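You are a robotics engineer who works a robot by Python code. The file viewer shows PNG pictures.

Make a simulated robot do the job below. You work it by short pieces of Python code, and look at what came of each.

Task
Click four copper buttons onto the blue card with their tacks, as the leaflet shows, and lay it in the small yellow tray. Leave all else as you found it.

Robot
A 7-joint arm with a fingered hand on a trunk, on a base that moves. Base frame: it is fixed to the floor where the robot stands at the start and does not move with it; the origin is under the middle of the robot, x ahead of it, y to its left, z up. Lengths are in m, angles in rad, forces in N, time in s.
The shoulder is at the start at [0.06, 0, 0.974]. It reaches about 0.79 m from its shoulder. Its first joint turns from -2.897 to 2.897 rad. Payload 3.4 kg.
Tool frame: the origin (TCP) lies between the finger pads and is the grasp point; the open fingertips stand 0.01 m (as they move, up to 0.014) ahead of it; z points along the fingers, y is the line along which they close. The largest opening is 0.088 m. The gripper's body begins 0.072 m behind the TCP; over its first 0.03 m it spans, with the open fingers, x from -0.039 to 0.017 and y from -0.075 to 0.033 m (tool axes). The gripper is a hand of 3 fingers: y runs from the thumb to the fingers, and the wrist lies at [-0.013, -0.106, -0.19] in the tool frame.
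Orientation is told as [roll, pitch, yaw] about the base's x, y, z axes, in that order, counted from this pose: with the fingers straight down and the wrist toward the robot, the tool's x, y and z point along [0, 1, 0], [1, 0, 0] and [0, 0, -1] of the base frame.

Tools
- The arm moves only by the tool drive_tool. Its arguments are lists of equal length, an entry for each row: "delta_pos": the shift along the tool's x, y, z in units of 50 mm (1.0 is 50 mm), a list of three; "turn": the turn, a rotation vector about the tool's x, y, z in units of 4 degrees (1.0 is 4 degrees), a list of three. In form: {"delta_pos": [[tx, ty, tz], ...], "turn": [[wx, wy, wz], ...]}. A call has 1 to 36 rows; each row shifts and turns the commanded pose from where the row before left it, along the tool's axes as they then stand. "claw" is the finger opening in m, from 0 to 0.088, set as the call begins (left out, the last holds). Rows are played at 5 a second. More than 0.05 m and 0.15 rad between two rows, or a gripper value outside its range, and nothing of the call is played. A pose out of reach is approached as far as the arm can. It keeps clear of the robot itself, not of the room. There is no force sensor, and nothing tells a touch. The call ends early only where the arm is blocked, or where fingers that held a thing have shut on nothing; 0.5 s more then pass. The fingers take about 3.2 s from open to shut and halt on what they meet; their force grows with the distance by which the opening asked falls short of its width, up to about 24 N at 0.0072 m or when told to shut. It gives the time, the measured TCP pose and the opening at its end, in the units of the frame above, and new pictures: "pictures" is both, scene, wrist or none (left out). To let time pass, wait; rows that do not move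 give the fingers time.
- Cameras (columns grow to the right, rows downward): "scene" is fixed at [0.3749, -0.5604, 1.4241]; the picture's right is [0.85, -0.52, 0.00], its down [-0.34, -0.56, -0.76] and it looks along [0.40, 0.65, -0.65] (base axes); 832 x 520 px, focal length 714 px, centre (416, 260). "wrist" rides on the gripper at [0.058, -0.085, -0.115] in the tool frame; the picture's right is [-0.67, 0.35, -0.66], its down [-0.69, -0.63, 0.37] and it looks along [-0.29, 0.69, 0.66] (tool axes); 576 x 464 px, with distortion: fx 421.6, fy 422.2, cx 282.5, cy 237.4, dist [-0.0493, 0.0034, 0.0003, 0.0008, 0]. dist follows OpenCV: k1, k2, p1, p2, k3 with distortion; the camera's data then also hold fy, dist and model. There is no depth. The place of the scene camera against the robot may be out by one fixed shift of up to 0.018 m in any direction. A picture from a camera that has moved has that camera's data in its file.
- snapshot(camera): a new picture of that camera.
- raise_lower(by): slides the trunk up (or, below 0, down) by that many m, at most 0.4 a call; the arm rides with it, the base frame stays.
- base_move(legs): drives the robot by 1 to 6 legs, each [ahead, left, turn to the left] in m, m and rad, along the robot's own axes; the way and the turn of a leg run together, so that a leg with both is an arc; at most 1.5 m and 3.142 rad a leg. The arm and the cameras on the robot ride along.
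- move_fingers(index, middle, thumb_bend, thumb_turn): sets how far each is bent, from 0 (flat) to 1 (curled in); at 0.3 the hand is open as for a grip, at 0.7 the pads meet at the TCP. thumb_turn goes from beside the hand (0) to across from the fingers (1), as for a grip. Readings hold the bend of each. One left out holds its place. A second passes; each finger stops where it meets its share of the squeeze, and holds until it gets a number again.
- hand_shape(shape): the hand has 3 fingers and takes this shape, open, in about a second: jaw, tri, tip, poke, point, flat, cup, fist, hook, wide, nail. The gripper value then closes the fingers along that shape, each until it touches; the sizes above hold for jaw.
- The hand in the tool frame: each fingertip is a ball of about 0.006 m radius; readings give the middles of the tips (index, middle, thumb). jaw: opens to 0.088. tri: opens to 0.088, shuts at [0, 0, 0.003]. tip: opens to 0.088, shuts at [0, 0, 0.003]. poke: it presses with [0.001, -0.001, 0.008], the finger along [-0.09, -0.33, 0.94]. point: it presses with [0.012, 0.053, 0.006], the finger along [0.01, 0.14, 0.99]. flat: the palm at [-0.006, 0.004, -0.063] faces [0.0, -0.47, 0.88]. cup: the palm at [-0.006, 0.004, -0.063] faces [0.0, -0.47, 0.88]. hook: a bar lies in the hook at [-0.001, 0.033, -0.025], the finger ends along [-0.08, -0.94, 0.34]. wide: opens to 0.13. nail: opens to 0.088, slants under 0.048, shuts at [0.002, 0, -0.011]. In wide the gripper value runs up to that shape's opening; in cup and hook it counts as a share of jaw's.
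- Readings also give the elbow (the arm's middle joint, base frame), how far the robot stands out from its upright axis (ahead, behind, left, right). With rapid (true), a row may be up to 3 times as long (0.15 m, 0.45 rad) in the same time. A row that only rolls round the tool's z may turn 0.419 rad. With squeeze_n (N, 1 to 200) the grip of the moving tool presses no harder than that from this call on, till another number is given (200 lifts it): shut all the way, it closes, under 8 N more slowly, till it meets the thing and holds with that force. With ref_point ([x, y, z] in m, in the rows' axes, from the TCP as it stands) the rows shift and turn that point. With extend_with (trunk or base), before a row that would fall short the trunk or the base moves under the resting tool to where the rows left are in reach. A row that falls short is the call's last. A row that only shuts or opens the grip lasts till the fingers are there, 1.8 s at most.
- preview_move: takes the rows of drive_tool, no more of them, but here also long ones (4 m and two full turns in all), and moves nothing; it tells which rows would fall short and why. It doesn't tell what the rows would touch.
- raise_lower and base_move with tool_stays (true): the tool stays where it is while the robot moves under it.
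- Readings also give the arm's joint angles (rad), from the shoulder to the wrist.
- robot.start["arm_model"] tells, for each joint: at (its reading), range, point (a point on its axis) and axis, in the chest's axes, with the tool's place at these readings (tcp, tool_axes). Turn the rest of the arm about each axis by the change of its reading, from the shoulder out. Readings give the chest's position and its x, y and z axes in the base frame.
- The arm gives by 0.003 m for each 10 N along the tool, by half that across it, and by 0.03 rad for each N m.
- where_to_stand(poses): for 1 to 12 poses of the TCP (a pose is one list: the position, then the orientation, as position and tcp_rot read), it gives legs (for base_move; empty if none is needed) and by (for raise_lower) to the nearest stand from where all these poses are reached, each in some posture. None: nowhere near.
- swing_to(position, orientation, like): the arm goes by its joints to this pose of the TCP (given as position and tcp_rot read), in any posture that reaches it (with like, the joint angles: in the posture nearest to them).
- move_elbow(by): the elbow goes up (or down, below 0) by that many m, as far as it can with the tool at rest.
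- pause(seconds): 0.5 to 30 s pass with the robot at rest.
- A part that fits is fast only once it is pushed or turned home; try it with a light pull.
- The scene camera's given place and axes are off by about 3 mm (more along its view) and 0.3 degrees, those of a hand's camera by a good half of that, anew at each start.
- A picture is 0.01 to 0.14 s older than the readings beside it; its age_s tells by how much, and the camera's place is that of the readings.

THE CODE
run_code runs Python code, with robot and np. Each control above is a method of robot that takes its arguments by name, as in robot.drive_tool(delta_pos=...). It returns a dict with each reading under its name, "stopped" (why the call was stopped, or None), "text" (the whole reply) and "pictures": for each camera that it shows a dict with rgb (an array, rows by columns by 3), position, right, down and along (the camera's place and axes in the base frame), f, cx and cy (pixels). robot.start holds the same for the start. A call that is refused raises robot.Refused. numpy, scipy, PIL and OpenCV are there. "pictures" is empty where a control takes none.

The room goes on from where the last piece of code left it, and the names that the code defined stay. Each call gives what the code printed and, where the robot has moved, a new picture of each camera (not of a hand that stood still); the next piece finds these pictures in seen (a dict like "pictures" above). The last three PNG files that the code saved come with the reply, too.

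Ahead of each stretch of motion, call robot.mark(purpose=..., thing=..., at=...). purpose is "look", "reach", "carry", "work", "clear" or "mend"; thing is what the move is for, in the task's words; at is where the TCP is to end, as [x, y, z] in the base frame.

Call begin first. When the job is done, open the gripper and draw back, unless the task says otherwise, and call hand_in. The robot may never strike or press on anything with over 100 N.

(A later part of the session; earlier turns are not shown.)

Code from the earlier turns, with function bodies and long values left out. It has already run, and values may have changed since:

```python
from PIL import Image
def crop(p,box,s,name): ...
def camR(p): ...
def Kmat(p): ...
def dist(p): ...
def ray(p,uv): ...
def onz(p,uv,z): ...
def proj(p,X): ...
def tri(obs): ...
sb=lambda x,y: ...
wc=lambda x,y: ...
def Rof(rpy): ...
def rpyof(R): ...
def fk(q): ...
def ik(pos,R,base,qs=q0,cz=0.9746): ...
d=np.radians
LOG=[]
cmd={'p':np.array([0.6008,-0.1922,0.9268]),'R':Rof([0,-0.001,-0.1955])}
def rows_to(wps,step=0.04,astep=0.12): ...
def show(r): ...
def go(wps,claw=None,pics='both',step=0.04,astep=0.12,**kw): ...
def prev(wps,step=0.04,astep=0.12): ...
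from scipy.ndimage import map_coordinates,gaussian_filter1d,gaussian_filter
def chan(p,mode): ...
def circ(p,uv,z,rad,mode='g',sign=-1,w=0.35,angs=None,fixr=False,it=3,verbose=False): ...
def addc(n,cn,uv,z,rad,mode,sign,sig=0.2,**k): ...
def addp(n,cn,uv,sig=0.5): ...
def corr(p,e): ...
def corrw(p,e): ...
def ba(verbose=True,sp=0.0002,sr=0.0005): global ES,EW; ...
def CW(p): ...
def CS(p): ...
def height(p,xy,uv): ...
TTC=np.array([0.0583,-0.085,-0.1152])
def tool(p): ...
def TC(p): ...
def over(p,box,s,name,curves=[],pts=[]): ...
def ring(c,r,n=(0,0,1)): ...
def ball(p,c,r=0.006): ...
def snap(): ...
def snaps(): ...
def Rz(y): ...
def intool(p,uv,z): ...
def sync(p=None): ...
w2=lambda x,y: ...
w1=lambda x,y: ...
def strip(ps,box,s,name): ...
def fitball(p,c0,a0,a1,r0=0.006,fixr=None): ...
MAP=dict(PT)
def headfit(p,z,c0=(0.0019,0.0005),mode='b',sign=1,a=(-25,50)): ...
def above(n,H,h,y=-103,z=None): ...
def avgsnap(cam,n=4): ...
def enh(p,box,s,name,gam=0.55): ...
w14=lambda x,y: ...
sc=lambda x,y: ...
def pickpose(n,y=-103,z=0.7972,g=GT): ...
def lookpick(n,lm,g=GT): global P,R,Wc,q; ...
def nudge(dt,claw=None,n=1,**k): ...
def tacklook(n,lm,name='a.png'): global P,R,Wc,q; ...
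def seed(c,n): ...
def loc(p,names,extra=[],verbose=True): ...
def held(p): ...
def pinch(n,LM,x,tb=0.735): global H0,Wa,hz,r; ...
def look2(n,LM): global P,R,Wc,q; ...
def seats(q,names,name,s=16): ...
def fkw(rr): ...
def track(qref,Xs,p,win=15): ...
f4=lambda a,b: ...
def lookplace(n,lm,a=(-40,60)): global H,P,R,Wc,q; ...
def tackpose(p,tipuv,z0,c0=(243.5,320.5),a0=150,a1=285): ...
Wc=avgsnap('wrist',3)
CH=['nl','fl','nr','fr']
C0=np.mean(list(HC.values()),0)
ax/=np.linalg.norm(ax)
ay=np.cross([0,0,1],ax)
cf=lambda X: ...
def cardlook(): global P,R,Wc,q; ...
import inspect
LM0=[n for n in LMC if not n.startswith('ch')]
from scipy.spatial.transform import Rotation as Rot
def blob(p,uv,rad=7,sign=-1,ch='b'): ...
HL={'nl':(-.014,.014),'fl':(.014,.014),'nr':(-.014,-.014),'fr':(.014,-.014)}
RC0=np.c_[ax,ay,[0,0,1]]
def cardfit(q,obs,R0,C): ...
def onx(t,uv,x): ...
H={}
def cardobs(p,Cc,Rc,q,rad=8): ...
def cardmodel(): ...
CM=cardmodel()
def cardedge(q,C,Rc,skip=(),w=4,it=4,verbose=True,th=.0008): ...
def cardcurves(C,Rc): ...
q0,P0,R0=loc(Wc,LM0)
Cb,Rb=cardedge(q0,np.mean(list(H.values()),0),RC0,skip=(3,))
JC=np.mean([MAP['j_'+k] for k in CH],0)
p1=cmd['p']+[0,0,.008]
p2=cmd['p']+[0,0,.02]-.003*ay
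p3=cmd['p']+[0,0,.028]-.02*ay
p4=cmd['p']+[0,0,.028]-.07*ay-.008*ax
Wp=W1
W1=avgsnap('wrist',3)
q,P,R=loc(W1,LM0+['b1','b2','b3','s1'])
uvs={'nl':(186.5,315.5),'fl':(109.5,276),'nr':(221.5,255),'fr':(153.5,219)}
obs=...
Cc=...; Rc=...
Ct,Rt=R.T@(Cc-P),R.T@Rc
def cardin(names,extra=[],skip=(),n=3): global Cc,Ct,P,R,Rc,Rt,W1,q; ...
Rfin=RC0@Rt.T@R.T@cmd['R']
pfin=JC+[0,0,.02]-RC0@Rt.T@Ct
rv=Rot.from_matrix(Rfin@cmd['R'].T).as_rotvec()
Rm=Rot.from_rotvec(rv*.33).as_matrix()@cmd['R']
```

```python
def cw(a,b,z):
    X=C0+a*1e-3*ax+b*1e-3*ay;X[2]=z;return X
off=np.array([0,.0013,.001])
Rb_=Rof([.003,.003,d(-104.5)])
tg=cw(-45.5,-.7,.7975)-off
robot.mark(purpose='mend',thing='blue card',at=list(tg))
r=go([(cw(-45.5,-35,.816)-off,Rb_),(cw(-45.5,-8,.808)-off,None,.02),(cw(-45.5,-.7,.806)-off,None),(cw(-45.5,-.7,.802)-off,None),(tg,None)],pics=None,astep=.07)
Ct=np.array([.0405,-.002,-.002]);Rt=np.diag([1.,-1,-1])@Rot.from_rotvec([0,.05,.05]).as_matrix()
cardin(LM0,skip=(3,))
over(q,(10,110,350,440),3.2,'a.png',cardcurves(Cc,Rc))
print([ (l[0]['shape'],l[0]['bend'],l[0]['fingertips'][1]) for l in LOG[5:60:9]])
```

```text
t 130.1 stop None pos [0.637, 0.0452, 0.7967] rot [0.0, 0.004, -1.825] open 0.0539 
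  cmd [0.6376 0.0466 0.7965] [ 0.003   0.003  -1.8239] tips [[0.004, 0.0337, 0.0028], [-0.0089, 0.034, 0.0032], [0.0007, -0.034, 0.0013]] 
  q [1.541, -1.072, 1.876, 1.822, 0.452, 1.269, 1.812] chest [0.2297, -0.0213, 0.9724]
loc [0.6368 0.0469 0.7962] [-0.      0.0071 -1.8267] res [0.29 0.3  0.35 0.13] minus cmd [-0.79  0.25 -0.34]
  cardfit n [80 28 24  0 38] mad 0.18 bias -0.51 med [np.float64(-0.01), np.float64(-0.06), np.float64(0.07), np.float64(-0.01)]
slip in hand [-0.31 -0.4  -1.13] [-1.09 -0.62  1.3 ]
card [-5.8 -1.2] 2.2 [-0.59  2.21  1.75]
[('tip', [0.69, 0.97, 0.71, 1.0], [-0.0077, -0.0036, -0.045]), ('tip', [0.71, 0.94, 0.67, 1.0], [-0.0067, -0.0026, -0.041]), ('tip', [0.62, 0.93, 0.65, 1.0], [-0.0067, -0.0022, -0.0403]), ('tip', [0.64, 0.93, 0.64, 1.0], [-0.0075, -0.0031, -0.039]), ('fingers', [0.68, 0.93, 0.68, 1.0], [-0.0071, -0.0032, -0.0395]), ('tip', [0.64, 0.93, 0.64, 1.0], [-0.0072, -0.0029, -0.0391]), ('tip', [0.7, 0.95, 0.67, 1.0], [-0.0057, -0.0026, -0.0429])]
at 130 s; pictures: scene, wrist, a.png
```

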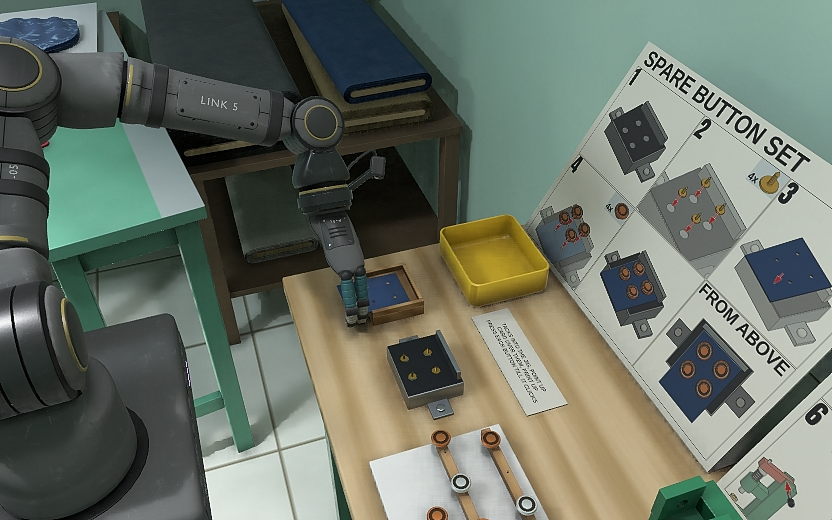

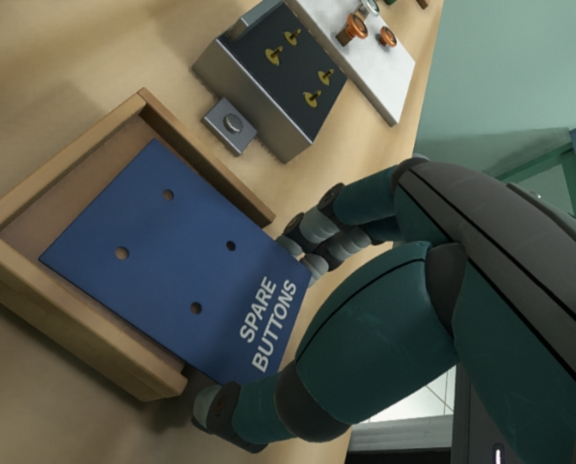

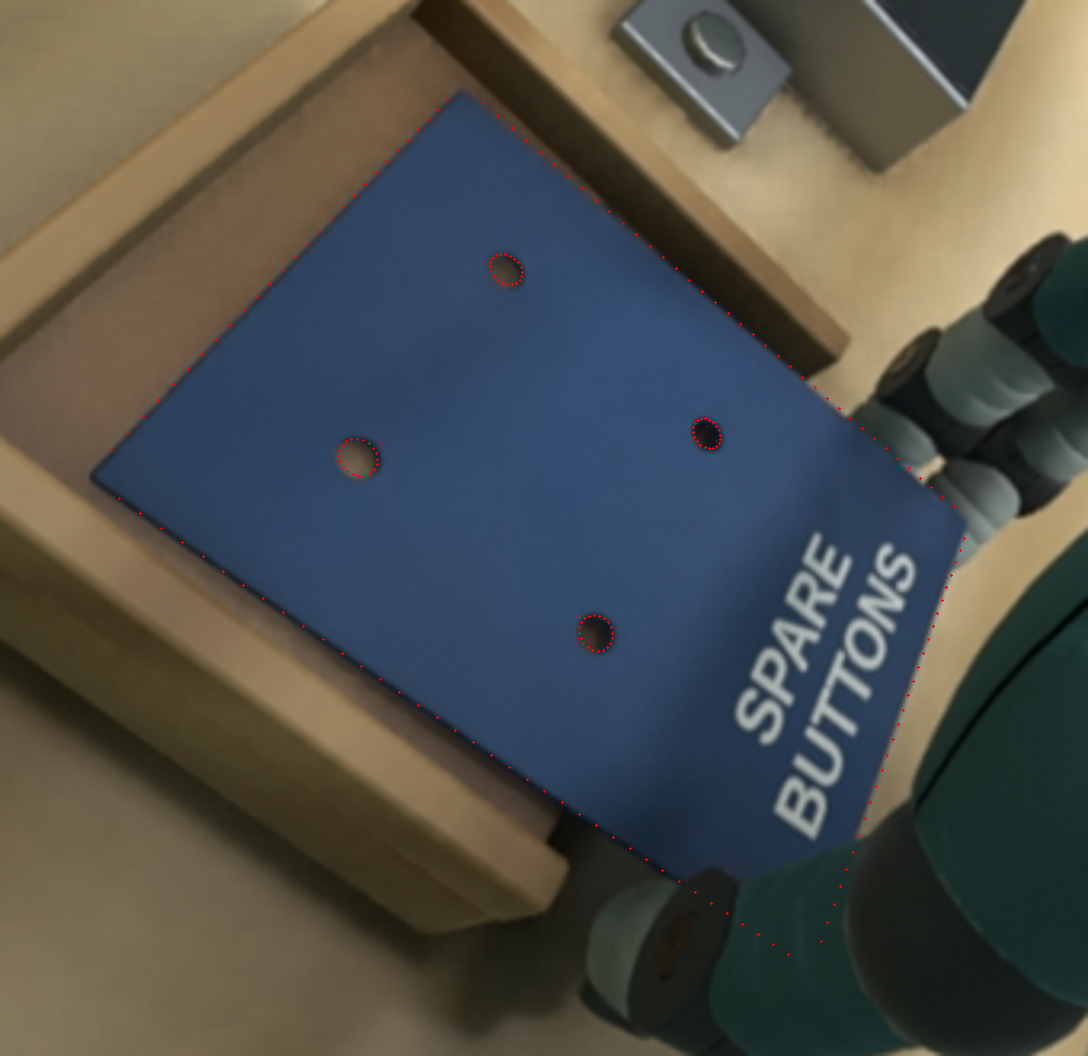

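```python
p0=cmd['p'].copy()
r=go([(p0,None),(p0,None),(p0+[0,0,.001],None),(p0+[0,0,.0145]+.0035*ax,None)],claw=.067,pics=None)
r=robot.move_fingers(middle=0.79);print(r['text'])
W1=avgsnap('wrist',3)
over(W1,(10,110,400,464),3,'a.png')
```

```text
t 132.3 stop None pos [0.6396, 0.0438, 0.811] rot [0.0, 0.004, -1.825] open 0.0657 
  cmd [0.641  0.0459 0.811 ] [ 0.003   0.003  -1.8239] tips [[0.0053, 0.0385, 0.0045], [-0.009, 0.0389, 0.0024], [-0.0003, -0.0409, 0.002]] 
  q [1.543, -1.054, 1.85, 1.803, 0.433, 1.299, 1.799] chest [0.2297, -0.0213, 0.9724]
time_s: 133.6
position: [0.6396, 0.0436, 0.8111]
tcp_rot: [0.0, 0.004, -1.825]
opening: 0.0643
shape: fingers
bend: [0.4, 0.46, 0.41, 0.99]
fingertips: [[0.0053, 0.0385, 0.0045], [-0.0103, 0.0338, 0.0027], [-0.0003, -0.0409, 0.002]]
joint angles: [1.543, -1.054, 1.85, 1.803, 0.433, 1.297, 1.798]
elbow: [0.3601, 0.1893, 1.0959]
trunk travel left (down, up): [-0.447, 0.143]
robot x, y, heading: [0.2304, -0.0219, -0.197]
stands out: [0.474, 0.26, 0.319, 0.261]
chest position: [0.2297, -0.0213, 0.9724]
chest axes: [[0.981, -0.194, 0.0005], [0.194, 0.981, -0.0012], [-0.0002, 0.0013, 1.0]]
at 134 s; pictures: scene, wrist, a.png
```

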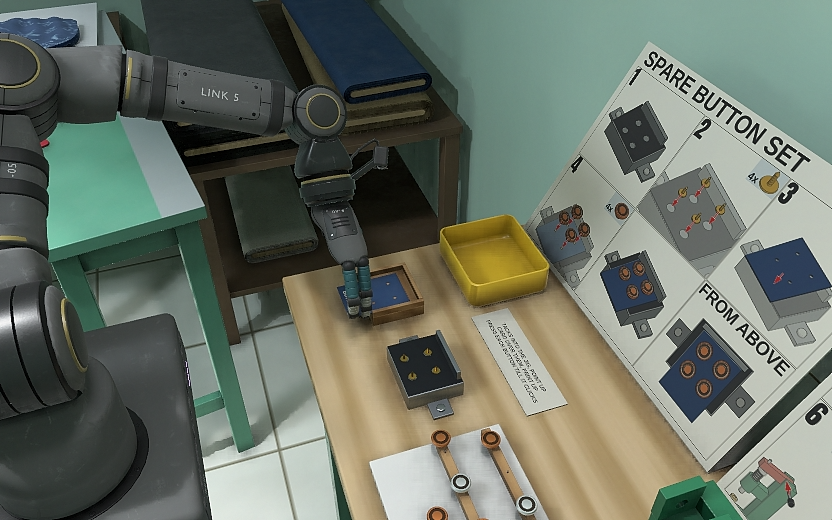

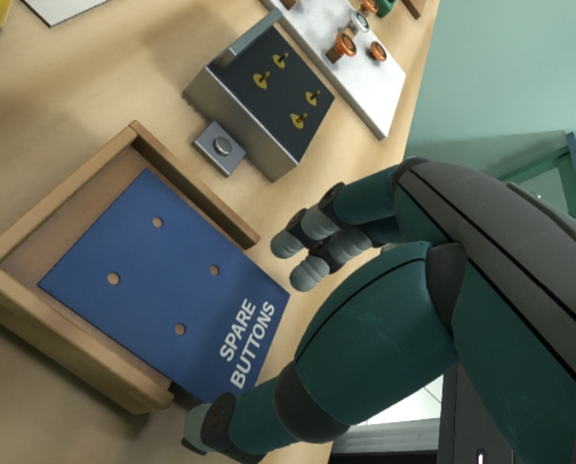

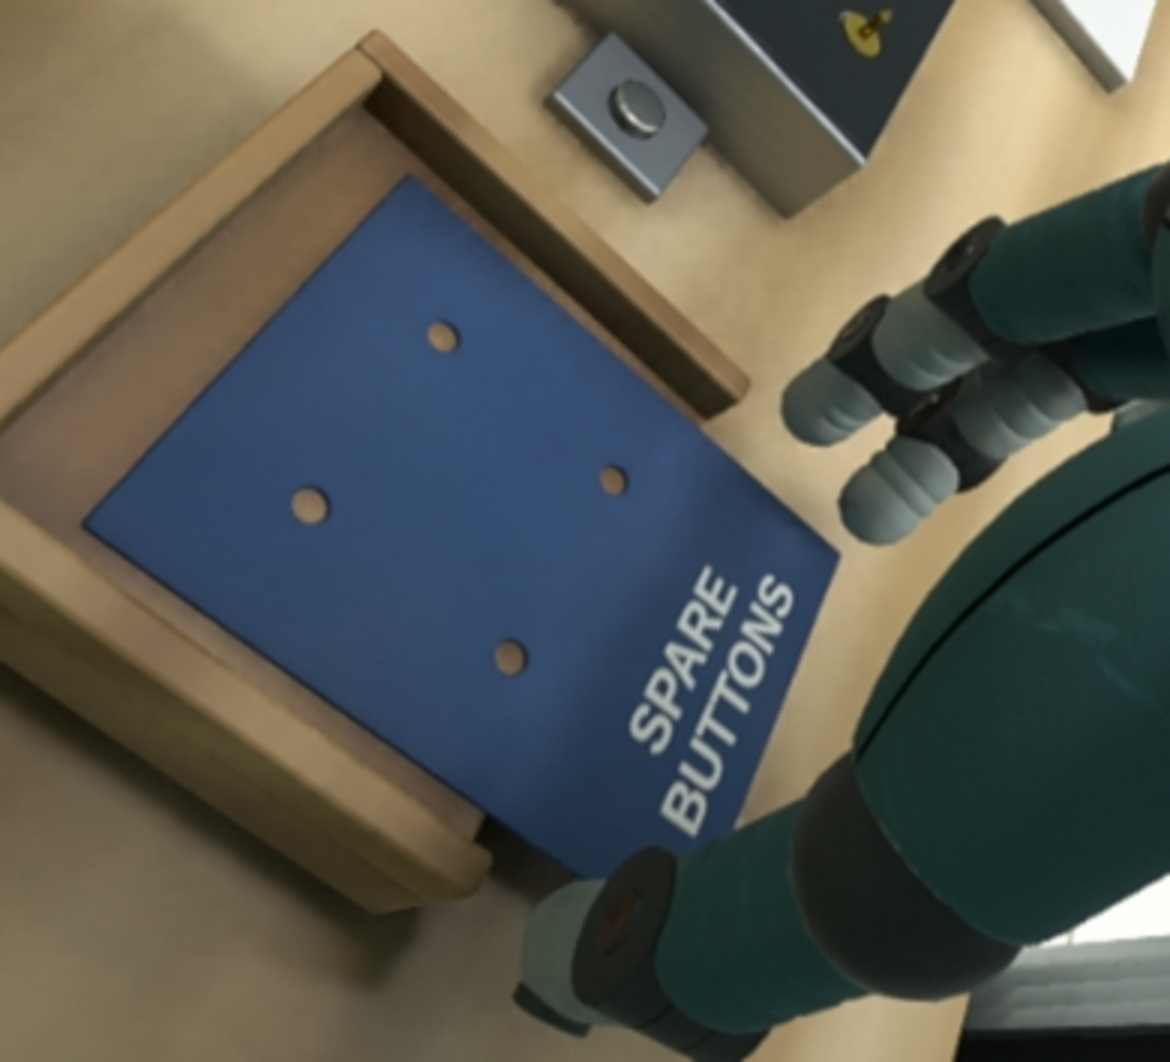

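```python
try:
    r=robot.move_fingers(middle=0.79,squeeze_n=12)
except Exception as e:
    print('refused',e)
    r=nudge([0,0,0],squeeze_n=12)
    r=robot.move_fingers(middle=0.79)
print(r['text'])
W1=avgsnap('wrist',3)
over(W1,(10,110,400,464),3,'a.png')
```

```text
refused name at least one of index, middle, thumb_bend, thumb_turn, and nothing else
t 134.5 stop None pos [0.6396, 0.0436, 0.8111] rot [0.0, 0.004, -1.825] open 0.0643 
  cmd [0.641  0.0459 0.811 ] [ 0.003   0.003  -1.8239] tips [[0.0053, 0.0385, 0.0045], [-0.009, 0.0165, -0.0006], [-0.0003, -0.0409, 0.002]] 
  q [1.543, -1.054, 1.85, 1.803, 0.433, 1.297, 1.798] chest [0.2297, -0.0213, 0.9724]
time_s: 135.6
position: [0.6396, 0.0436, 0.8111]
tcp_rot: [0.0, 0.004, -1.825]
opening: 0.0646
shape: fingers
bend: [0.4, 0.78, 0.4, 1.0]
fingertips: [[0.0053, 0.0385, 0.0045], [-0.0081, -0.005, -0.0107], [0.0003, -0.0401, 0.0025]]
joint angles: [1.543, -1.054, 1.85, 1.803, 0.433, 1.297, 1.798]
elbow: [0.3601, 0.1893, 1.0959]
trunk travel left (down, up): [-0.447, 0.143]
robot x, y, heading: [0.2304, -0.0219, -0.197]
stands out: [0.474, 0.26, 0.319, 0.261]
chest position: [0.2297, -0.0213, 0.9724]
chest axes: [[0.981, -0.194, 0.0005], [0.194, 0.981, -0.0012], [-0.0002, 0.0013, 1.0]]
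at 136 s; pictures: scene, wrist, a.png
```

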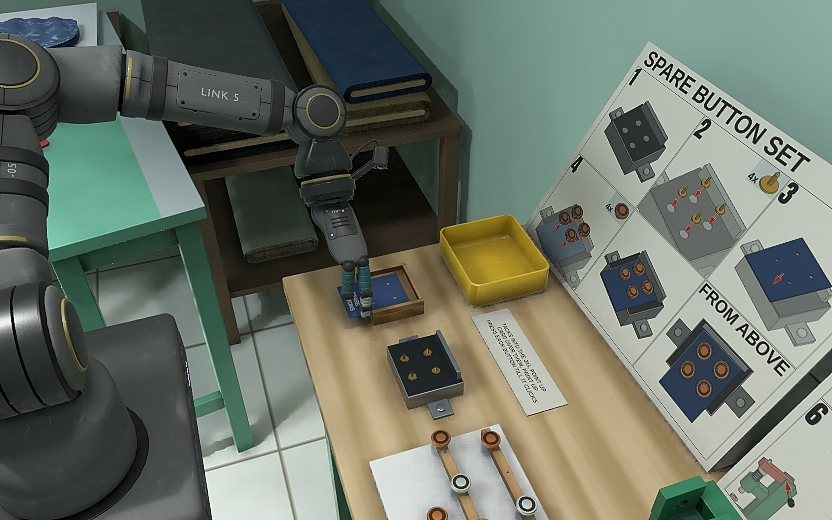

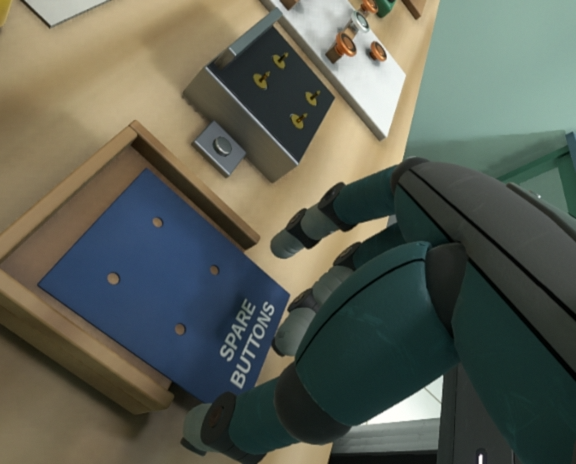

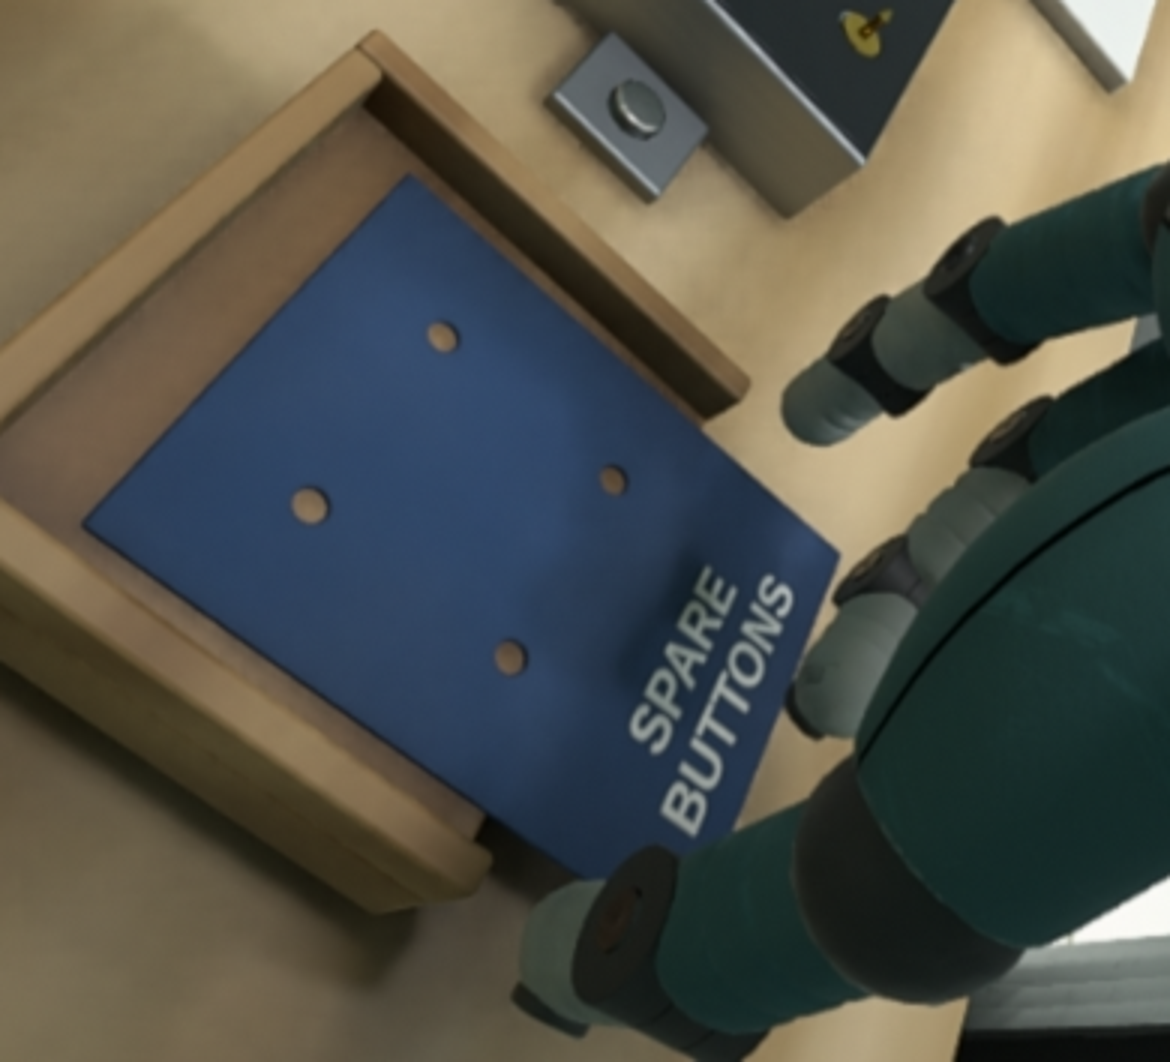

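```python
print([(l[0]['bend'],l[0]['opening']) for l in LOG[-8:]])
q,P,R=loc(W1,LM0)
Cc,Rc=cardedge(q,cw(-5.8,-1.2,.7975),RC0@Rot.from_rotvec([0,0,.03]).as_matrix(),w=6,it=5)
print('card',cf(Cc),round((Cc[2]-.7971)*1e3,1),np.degrees(Rot.from_matrix(RC0.T@Rc).as_rotvec()).round(2))
print('in tool',R.T@(Cc-P),'grip line',R.T@(Cc-.037*Rc[:,0]-P))
gl=R.T@(Cc-.037*Rc[:,0]-P)
dxy=R@np.array([gl[0]-.003,gl[1]-.0,0]);dxy[2]=0;print(dxy)
dz=.7957-P[2];print(dz)
```

```text
[([0.38, 0.38, 0.38, 0.98], 0.0708), ([0.41, 0.41, 0.42, 0.99], 0.063), ([0.44, 0.45, 0.46, 0.99], 0.0545), ([0.44, 0.45, 0.46, 0.99], 0.0542), ([0.44, 0.45, 0.46, 0.99], 0.0539), ([0.44, 0.45, 0.46, 0.99], 0.0539), ([0.4, 0.4, 0.41, 0.99], 0.0657), ([0.4, 0.64, 0.41, 0.99], 0.0643)]
loc [0.6411 0.0458 0.8106] [ 0.0001  0.0068 -1.827 ] res [0.18 0.22 0.3  0.14] minus cmd [ 0.06 -0.12 -0.38]
  cardfit n [80 28 22 32 38] mad 0.11 bias -0.58 med [np.float64(0.02), np.float64(-0.08), np.float64(0.06), np.float64(0.11), np.float64(0.01)]
card [-5.8 -0.9] 1.1 [ 0.22 -0.21  0.93]
in tool [ 0.0357 -0.0027  0.0124] grip line [-0.0012 -0.0005  0.0125]
[-0.0039  0.0015  0.    ]
-0.014922301413955452
at 136 s; pictures: none, as the robot has not moved
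```

```python
robot.mark(purpose='reach',thing='blue card',at=list(cmd['p']+cmd['R']@np.array([-.0022,-.0005,.0148])))
r=nudge([-.0022,-.0005,.0146],squeeze_n=3,step=.008)
Ct,Rt=R.T@(Cc-P)-[-.0022,-.0005,.0146],R.T@Rc
cardin(LM0,skip=(3,))
print('grip line',R.T@(Cc-.035*Rc[:,0]-P))
over(q,(110,190,370,464),4,'a.png')
```

```text
t 136.6 stop None pos [0.6383, 0.0454, 0.7966] rot [0.0, 0.004, -1.825] open 0.0646 
  cmd [0.6391 0.0469 0.7964] [ 0.003   0.003  -1.8239] tips [[0.0053, 0.0385, 0.0045], [-0.0078, -0.0071, -0.0123], [0.0003, -0.0401, 0.0025]] 
  q [1.545, -1.075, 1.876, 1.813, 0.456, 1.272, 1.81] chest [0.2297, -0.0213, 0.9724]
loc [0.6386 0.0489 0.7972] [ 0.0003  0.0093 -1.8255] res [0.16 0.24 0.34 0.04] minus cmd [-0.49  1.92  0.78]
  cardfit n [80 28  7  0 38] mad 0.11 bias -0.61 med [np.float64(0.08), np.float64(-0.02), np.float64(0.2), np.float64(-0.01)]
slip in hand [0.86 0.63 0.32] [-0.15  0.04  0.03]
card [-5.9  0.3] 2.0 [ 0.21 -0.19  1.04]
grip line [ 0.0039  0.0005 -0.0018]
at 137 s; pictures: scene, wrist, a.png
```

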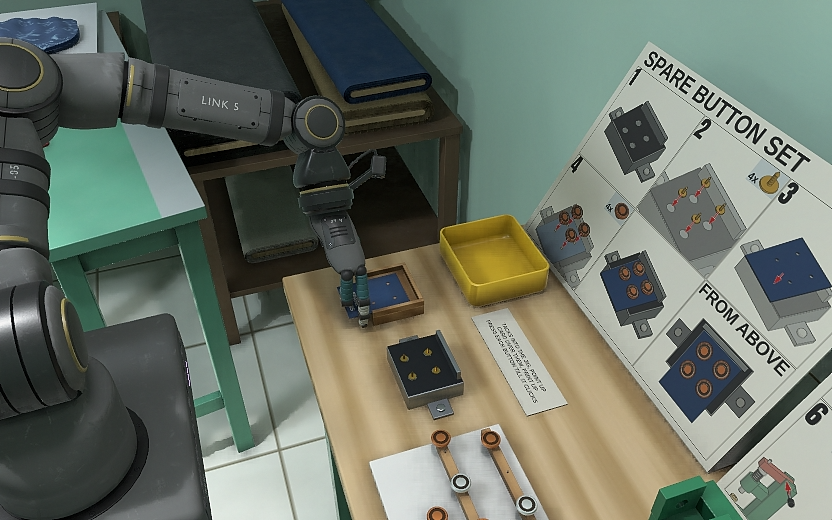

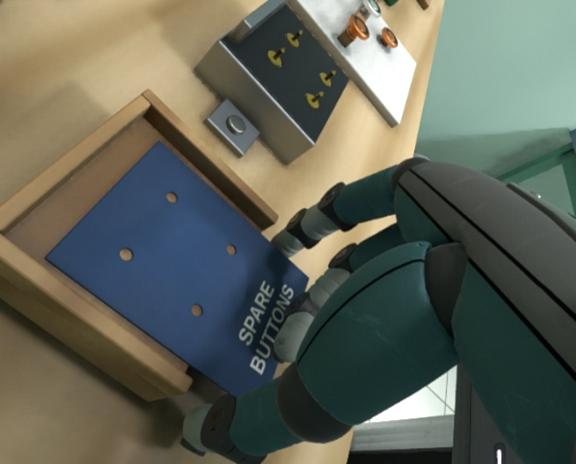

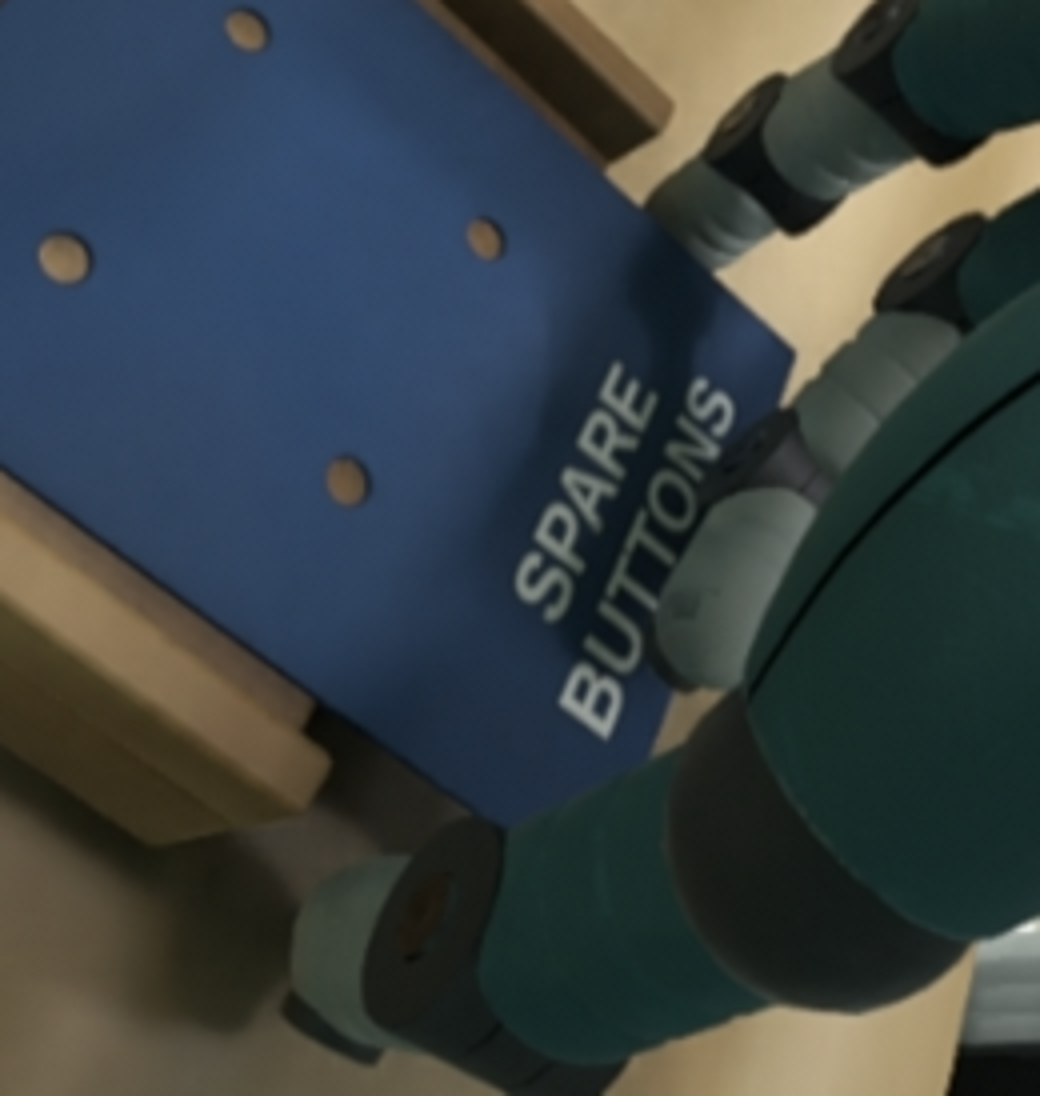

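```python
r=robot.move_fingers(index=0.45,thumb_bend=0.45);print(r['bend'],r['fingertips'],r['opening'])
cardin(LM0,skip=(3,2),n=1)
print('grip line',R.T@(Cc-.035*Rc[:,0]-P))
over(q,(110,190,370,464),4,'a.png')
```

```text
[0.44, 0.79, 0.45, 1.0] [[0.0049, 0.0347, 0.0033], [-0.0078, -0.0071, -0.0123], [0.0014, -0.0337, 0.0028]] 0.0538
loc [0.6389 0.0481 0.797 ] [ 0.0004  0.0093 -1.8257] res [0.16 0.21 0.25 0.08] minus cmd [-0.23  1.18  0.59]
  cardfit n [80 28  0  0 35] mad 0.14 bias -0.53 med [np.float64(0.07), np.float64(-0.03), np.float64(-0.04)]
slip in hand [-0.47 -0.41 -0.42] [ 0.03  0.95 -0.25]
card [-6.   0.1] 2.2 [0.24 0.76 0.78]
grip line [ 0.0034 -0.     -0.0028]
at 138 s; pictures: scene, wrist, a.png
```

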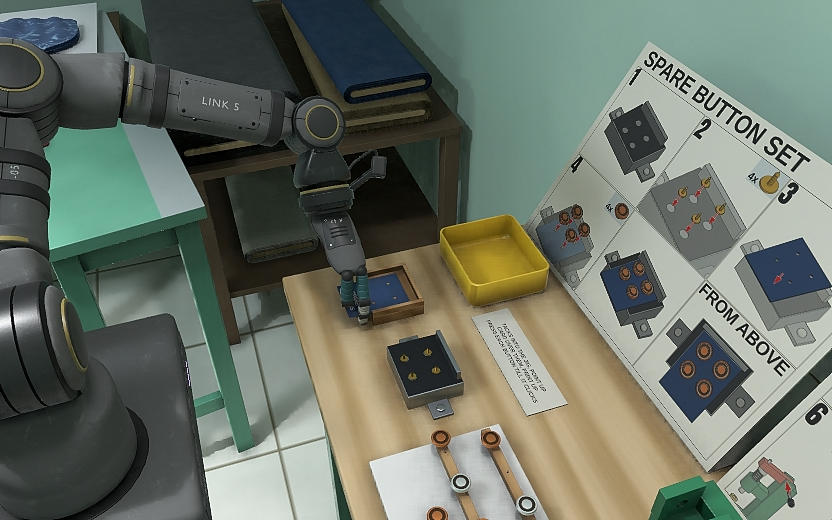

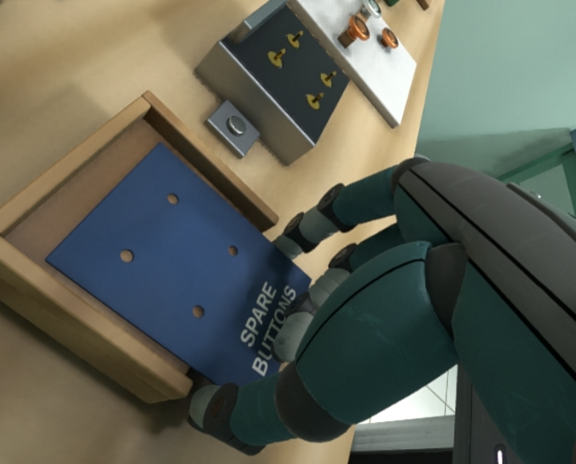

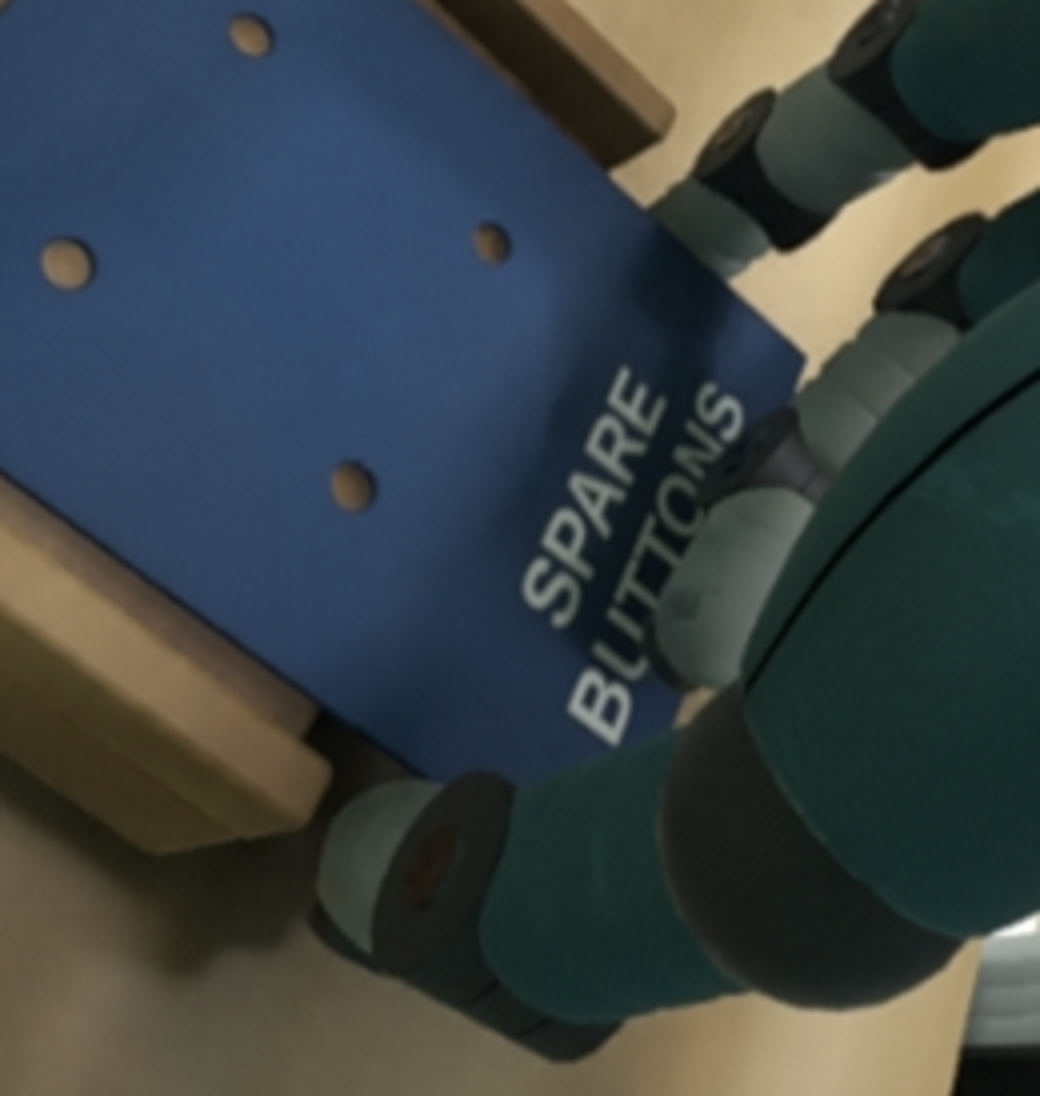

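```python
robot.mark(purpose='carry',thing='blue card',at=list(JC-0.039*ax+[0,0,-.001]))
r=go([(cmd['p']+[0,0,.008],None),(cmd['p']+[0,0,.02],None),(cmd['p']+[0,0,.028],None)],pics=None)
W1=snap()
over(W1,(10,110,400,464),3,'a.png')
def cardsearch(W,Ct,Rt,angs=np.arange(-12,32,1.),dzs=(-.002,-.001,0,.001)):
    t=TC(W);a=W['rgb'].astype(float);I=gaussian_filter(a[...,2]-a[...,0],1);pts,nr,kind=CM;best=None
    pv=Ct-.036*Rt[:,0]
    for an in angs:
        for dz in dzs:
            R2=Rt@Rot.from_rotvec([0,d(an),0]).as_matrix();C2=pv+.036*R2[:,0]+[0,0,dz]
            ui=proj(t,C2+(pts-.0015*nr)@R2.T);uo=proj(t,C2+(pts+.0015*nr)@R2.T)
            sc=np.clip(map_coordinates(I,ui.T[::-1],order=1)-map_coordinates(I,uo.T[::-1],order=1),-50,50).mean()
            if best is None or sc>best[0]:best=(sc,an,dz,C2,R2)
    print('search',best[:3]);return best[3:]
Ct,Rt=cardsearch(W1,Ct,Rt)
cardin(LM0,skip=(2,),n=2)
print('grip line',R.T@(Cc-.035*Rc[:,0]-P))
over(q,(10,110,400,464),3,'a.png',cardcurves(Cc,Rc))
```

```text
t 139.2 stop None pos [0.6389, 0.0473, 0.824] rot [0.0, 0.004, -1.825] open 0.0529 
  cmd [0.6391 0.0469 0.8244] [ 0.003   0.003  -1.8239] tips [[0.0045, 0.0336, 0.0028], [-0.0078, -0.0071, -0.0123], [0.0005, -0.0334, 0.0027]] 
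  q [1.522, -1.037, 1.82, 1.801, 0.419, 1.325, 1.792] chest [0.2297, -0.0213, 0.9724]
search (np.float64(41.19814305728386), np.float64(8.0), 0)
loc [0.639  0.0483 0.8238] [-0.0002  0.0087 -1.8248] res [0.29 0.16 0.37 0.09] minus cmd [-0.04  1.35 -0.62]
  cardfit n [80 28  0 29 34] mad 0.14 bias -0.45 med [np.float64(0.05), np.float64(-0.04), np.float64(-0.04), np.float64(0.05)]
slip in hand [ 0.13 -0.11 -0.84] [-1.62 -0.22  0.47]
card [-6.1  0.4] 24.8 [-1.43  8.56  1.45]
grip line [ 0.0035  0.0002 -0.0033]
at 139 s; pictures: scene, wrist, a.png
```

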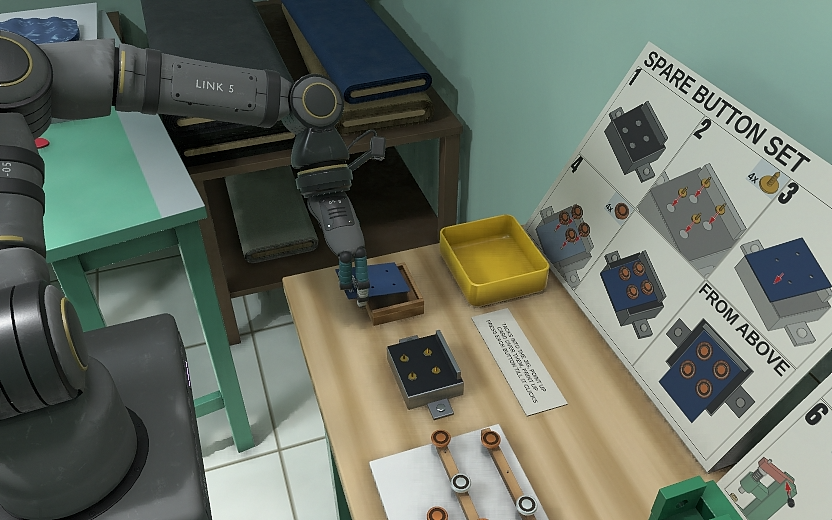

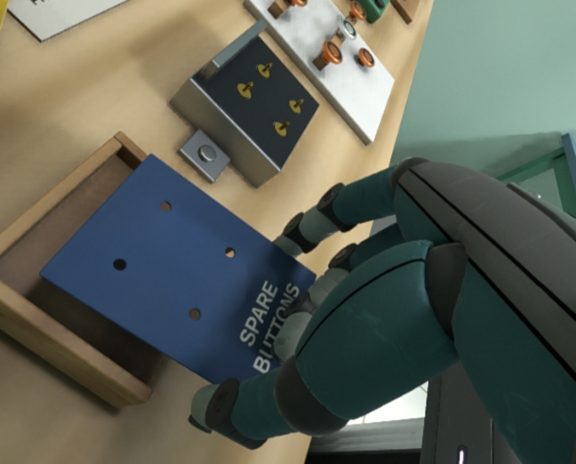

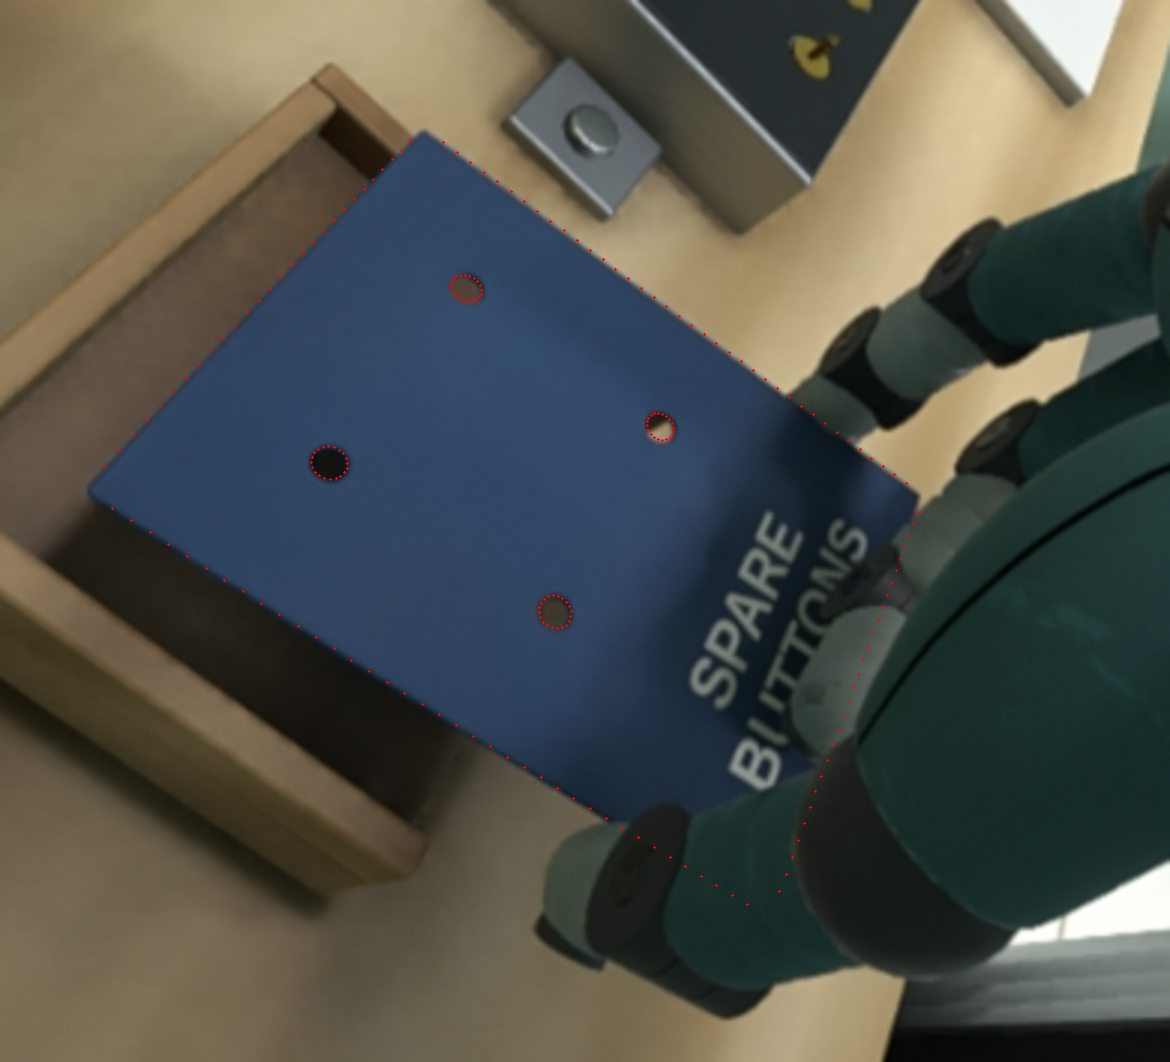

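```python
Sj=avgsnap('scene',6);cs=CS(Sj)
dd=[]
for k in CH:
    u,c,rr=circ(cs,proj(cs,MAP['j_'+k]),.8033,.0044,'y',-1,w=.4,it=2,fixr=True);dd.append(u-proj(cs,MAP['j_'+k]))
print('scene px offs',np.round(dd,2))
qA,WA=q,W1
def debias(Ct):return TTC+(Ct-TTC)*1.008
def cardgoal(Cg,Rg=RC0):
    Ra=Rg@Rt.T;Pa=Cg-Ra@debias(Ct)
    return Pa-(P-cmd['p']),Ra@R.T@cmd['R']
pg,Rg=cardgoal(np.r_[JC[:2],.819])
pg=pg+[0,0,-.0005]
mid=(pg+cmd['p'])/2;mid[2]=cmd['p'][2]+.002
r=go([(mid,Rg,.025),(pg+.015*ay+[0,0,.006],None,.025),(pg+[0,0,.003],None),(pg,None)],pics=None,astep=.06)
Ct,Rt=cardsearch(snap(),Ct,Rt,angs=np.arange(-10,10,1.))
cardin(['b1','b2','b3','s1'],skip=(2,),n=3)
print('card - JC',((P+R@debias(Ct)-JC)@RC0*1e3).round(2))
over(q,(10,60,400,464),2.8,'a.png',cardcurves(Cc,Rc),[MAP['j_'+k]+[0,0,.0079] for k in CH])
S2=avgsnap('scene',4)
over(CS(S2),(360,310,480,420),9,'b.png',cardcurves(P+R@debias(Ct),Rc),[MAP['j_'+k]+[0,0,.0079] for k in CH])
over(cs,(360,310,480,420),9,'c.png',[],[MAP['j_'+k]+[0,0,.0079] for k in CH])
```

```text
scene px offs [[-0.17  0.01]
 [ 0.1  -0.16]
 [-0.08 -0.2 ]
 [-0.05 -0.15]]
t 141.2 stop None pos [0.616, -0.0874, 0.817] rot [0.148, 0.033, -1.849] open 0.0529 
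  cmd [ 0.6169 -0.0856  0.8163] [ 0.1509  0.0356 -1.8463] tips [[0.0045, 0.0336, 0.0028], [-0.0078, -0.0071, -0.0123], [0.0005, -0.0334, 0.0027]] 
  q [1.546, -0.934, 1.691, 2.206, 0.391, 0.878, 1.632] chest [0.2307, -0.02, 0.9737]
search (np.float64(40.038970841076086), np.float64(-1.0), 0.001)
loc [ 0.6163 -0.0862  0.8167] [ 0.1485  0.0336 -1.8477] res [0.26 0.02 0.   0.25] minus cmd [-0.59 -0.62  0.36]
  cardfit n [80 28  0 29 34] mad 0.12 bias -0.38 med [np.float64(-0.08), np.float64(0.02), np.float64(-0.07), np.float64(0.12)]
slip in hand [-0.13  0.1  -0.23] [ 0.09  1.29 -0.03]
card [  -0.  -136.9] 23.2 [-0.35  0.27 -0.11]
card - JC [-0.15 -2.14 16.05]
at 141 s; pictures: scene, wrist, a.png, b.png, c.png
```

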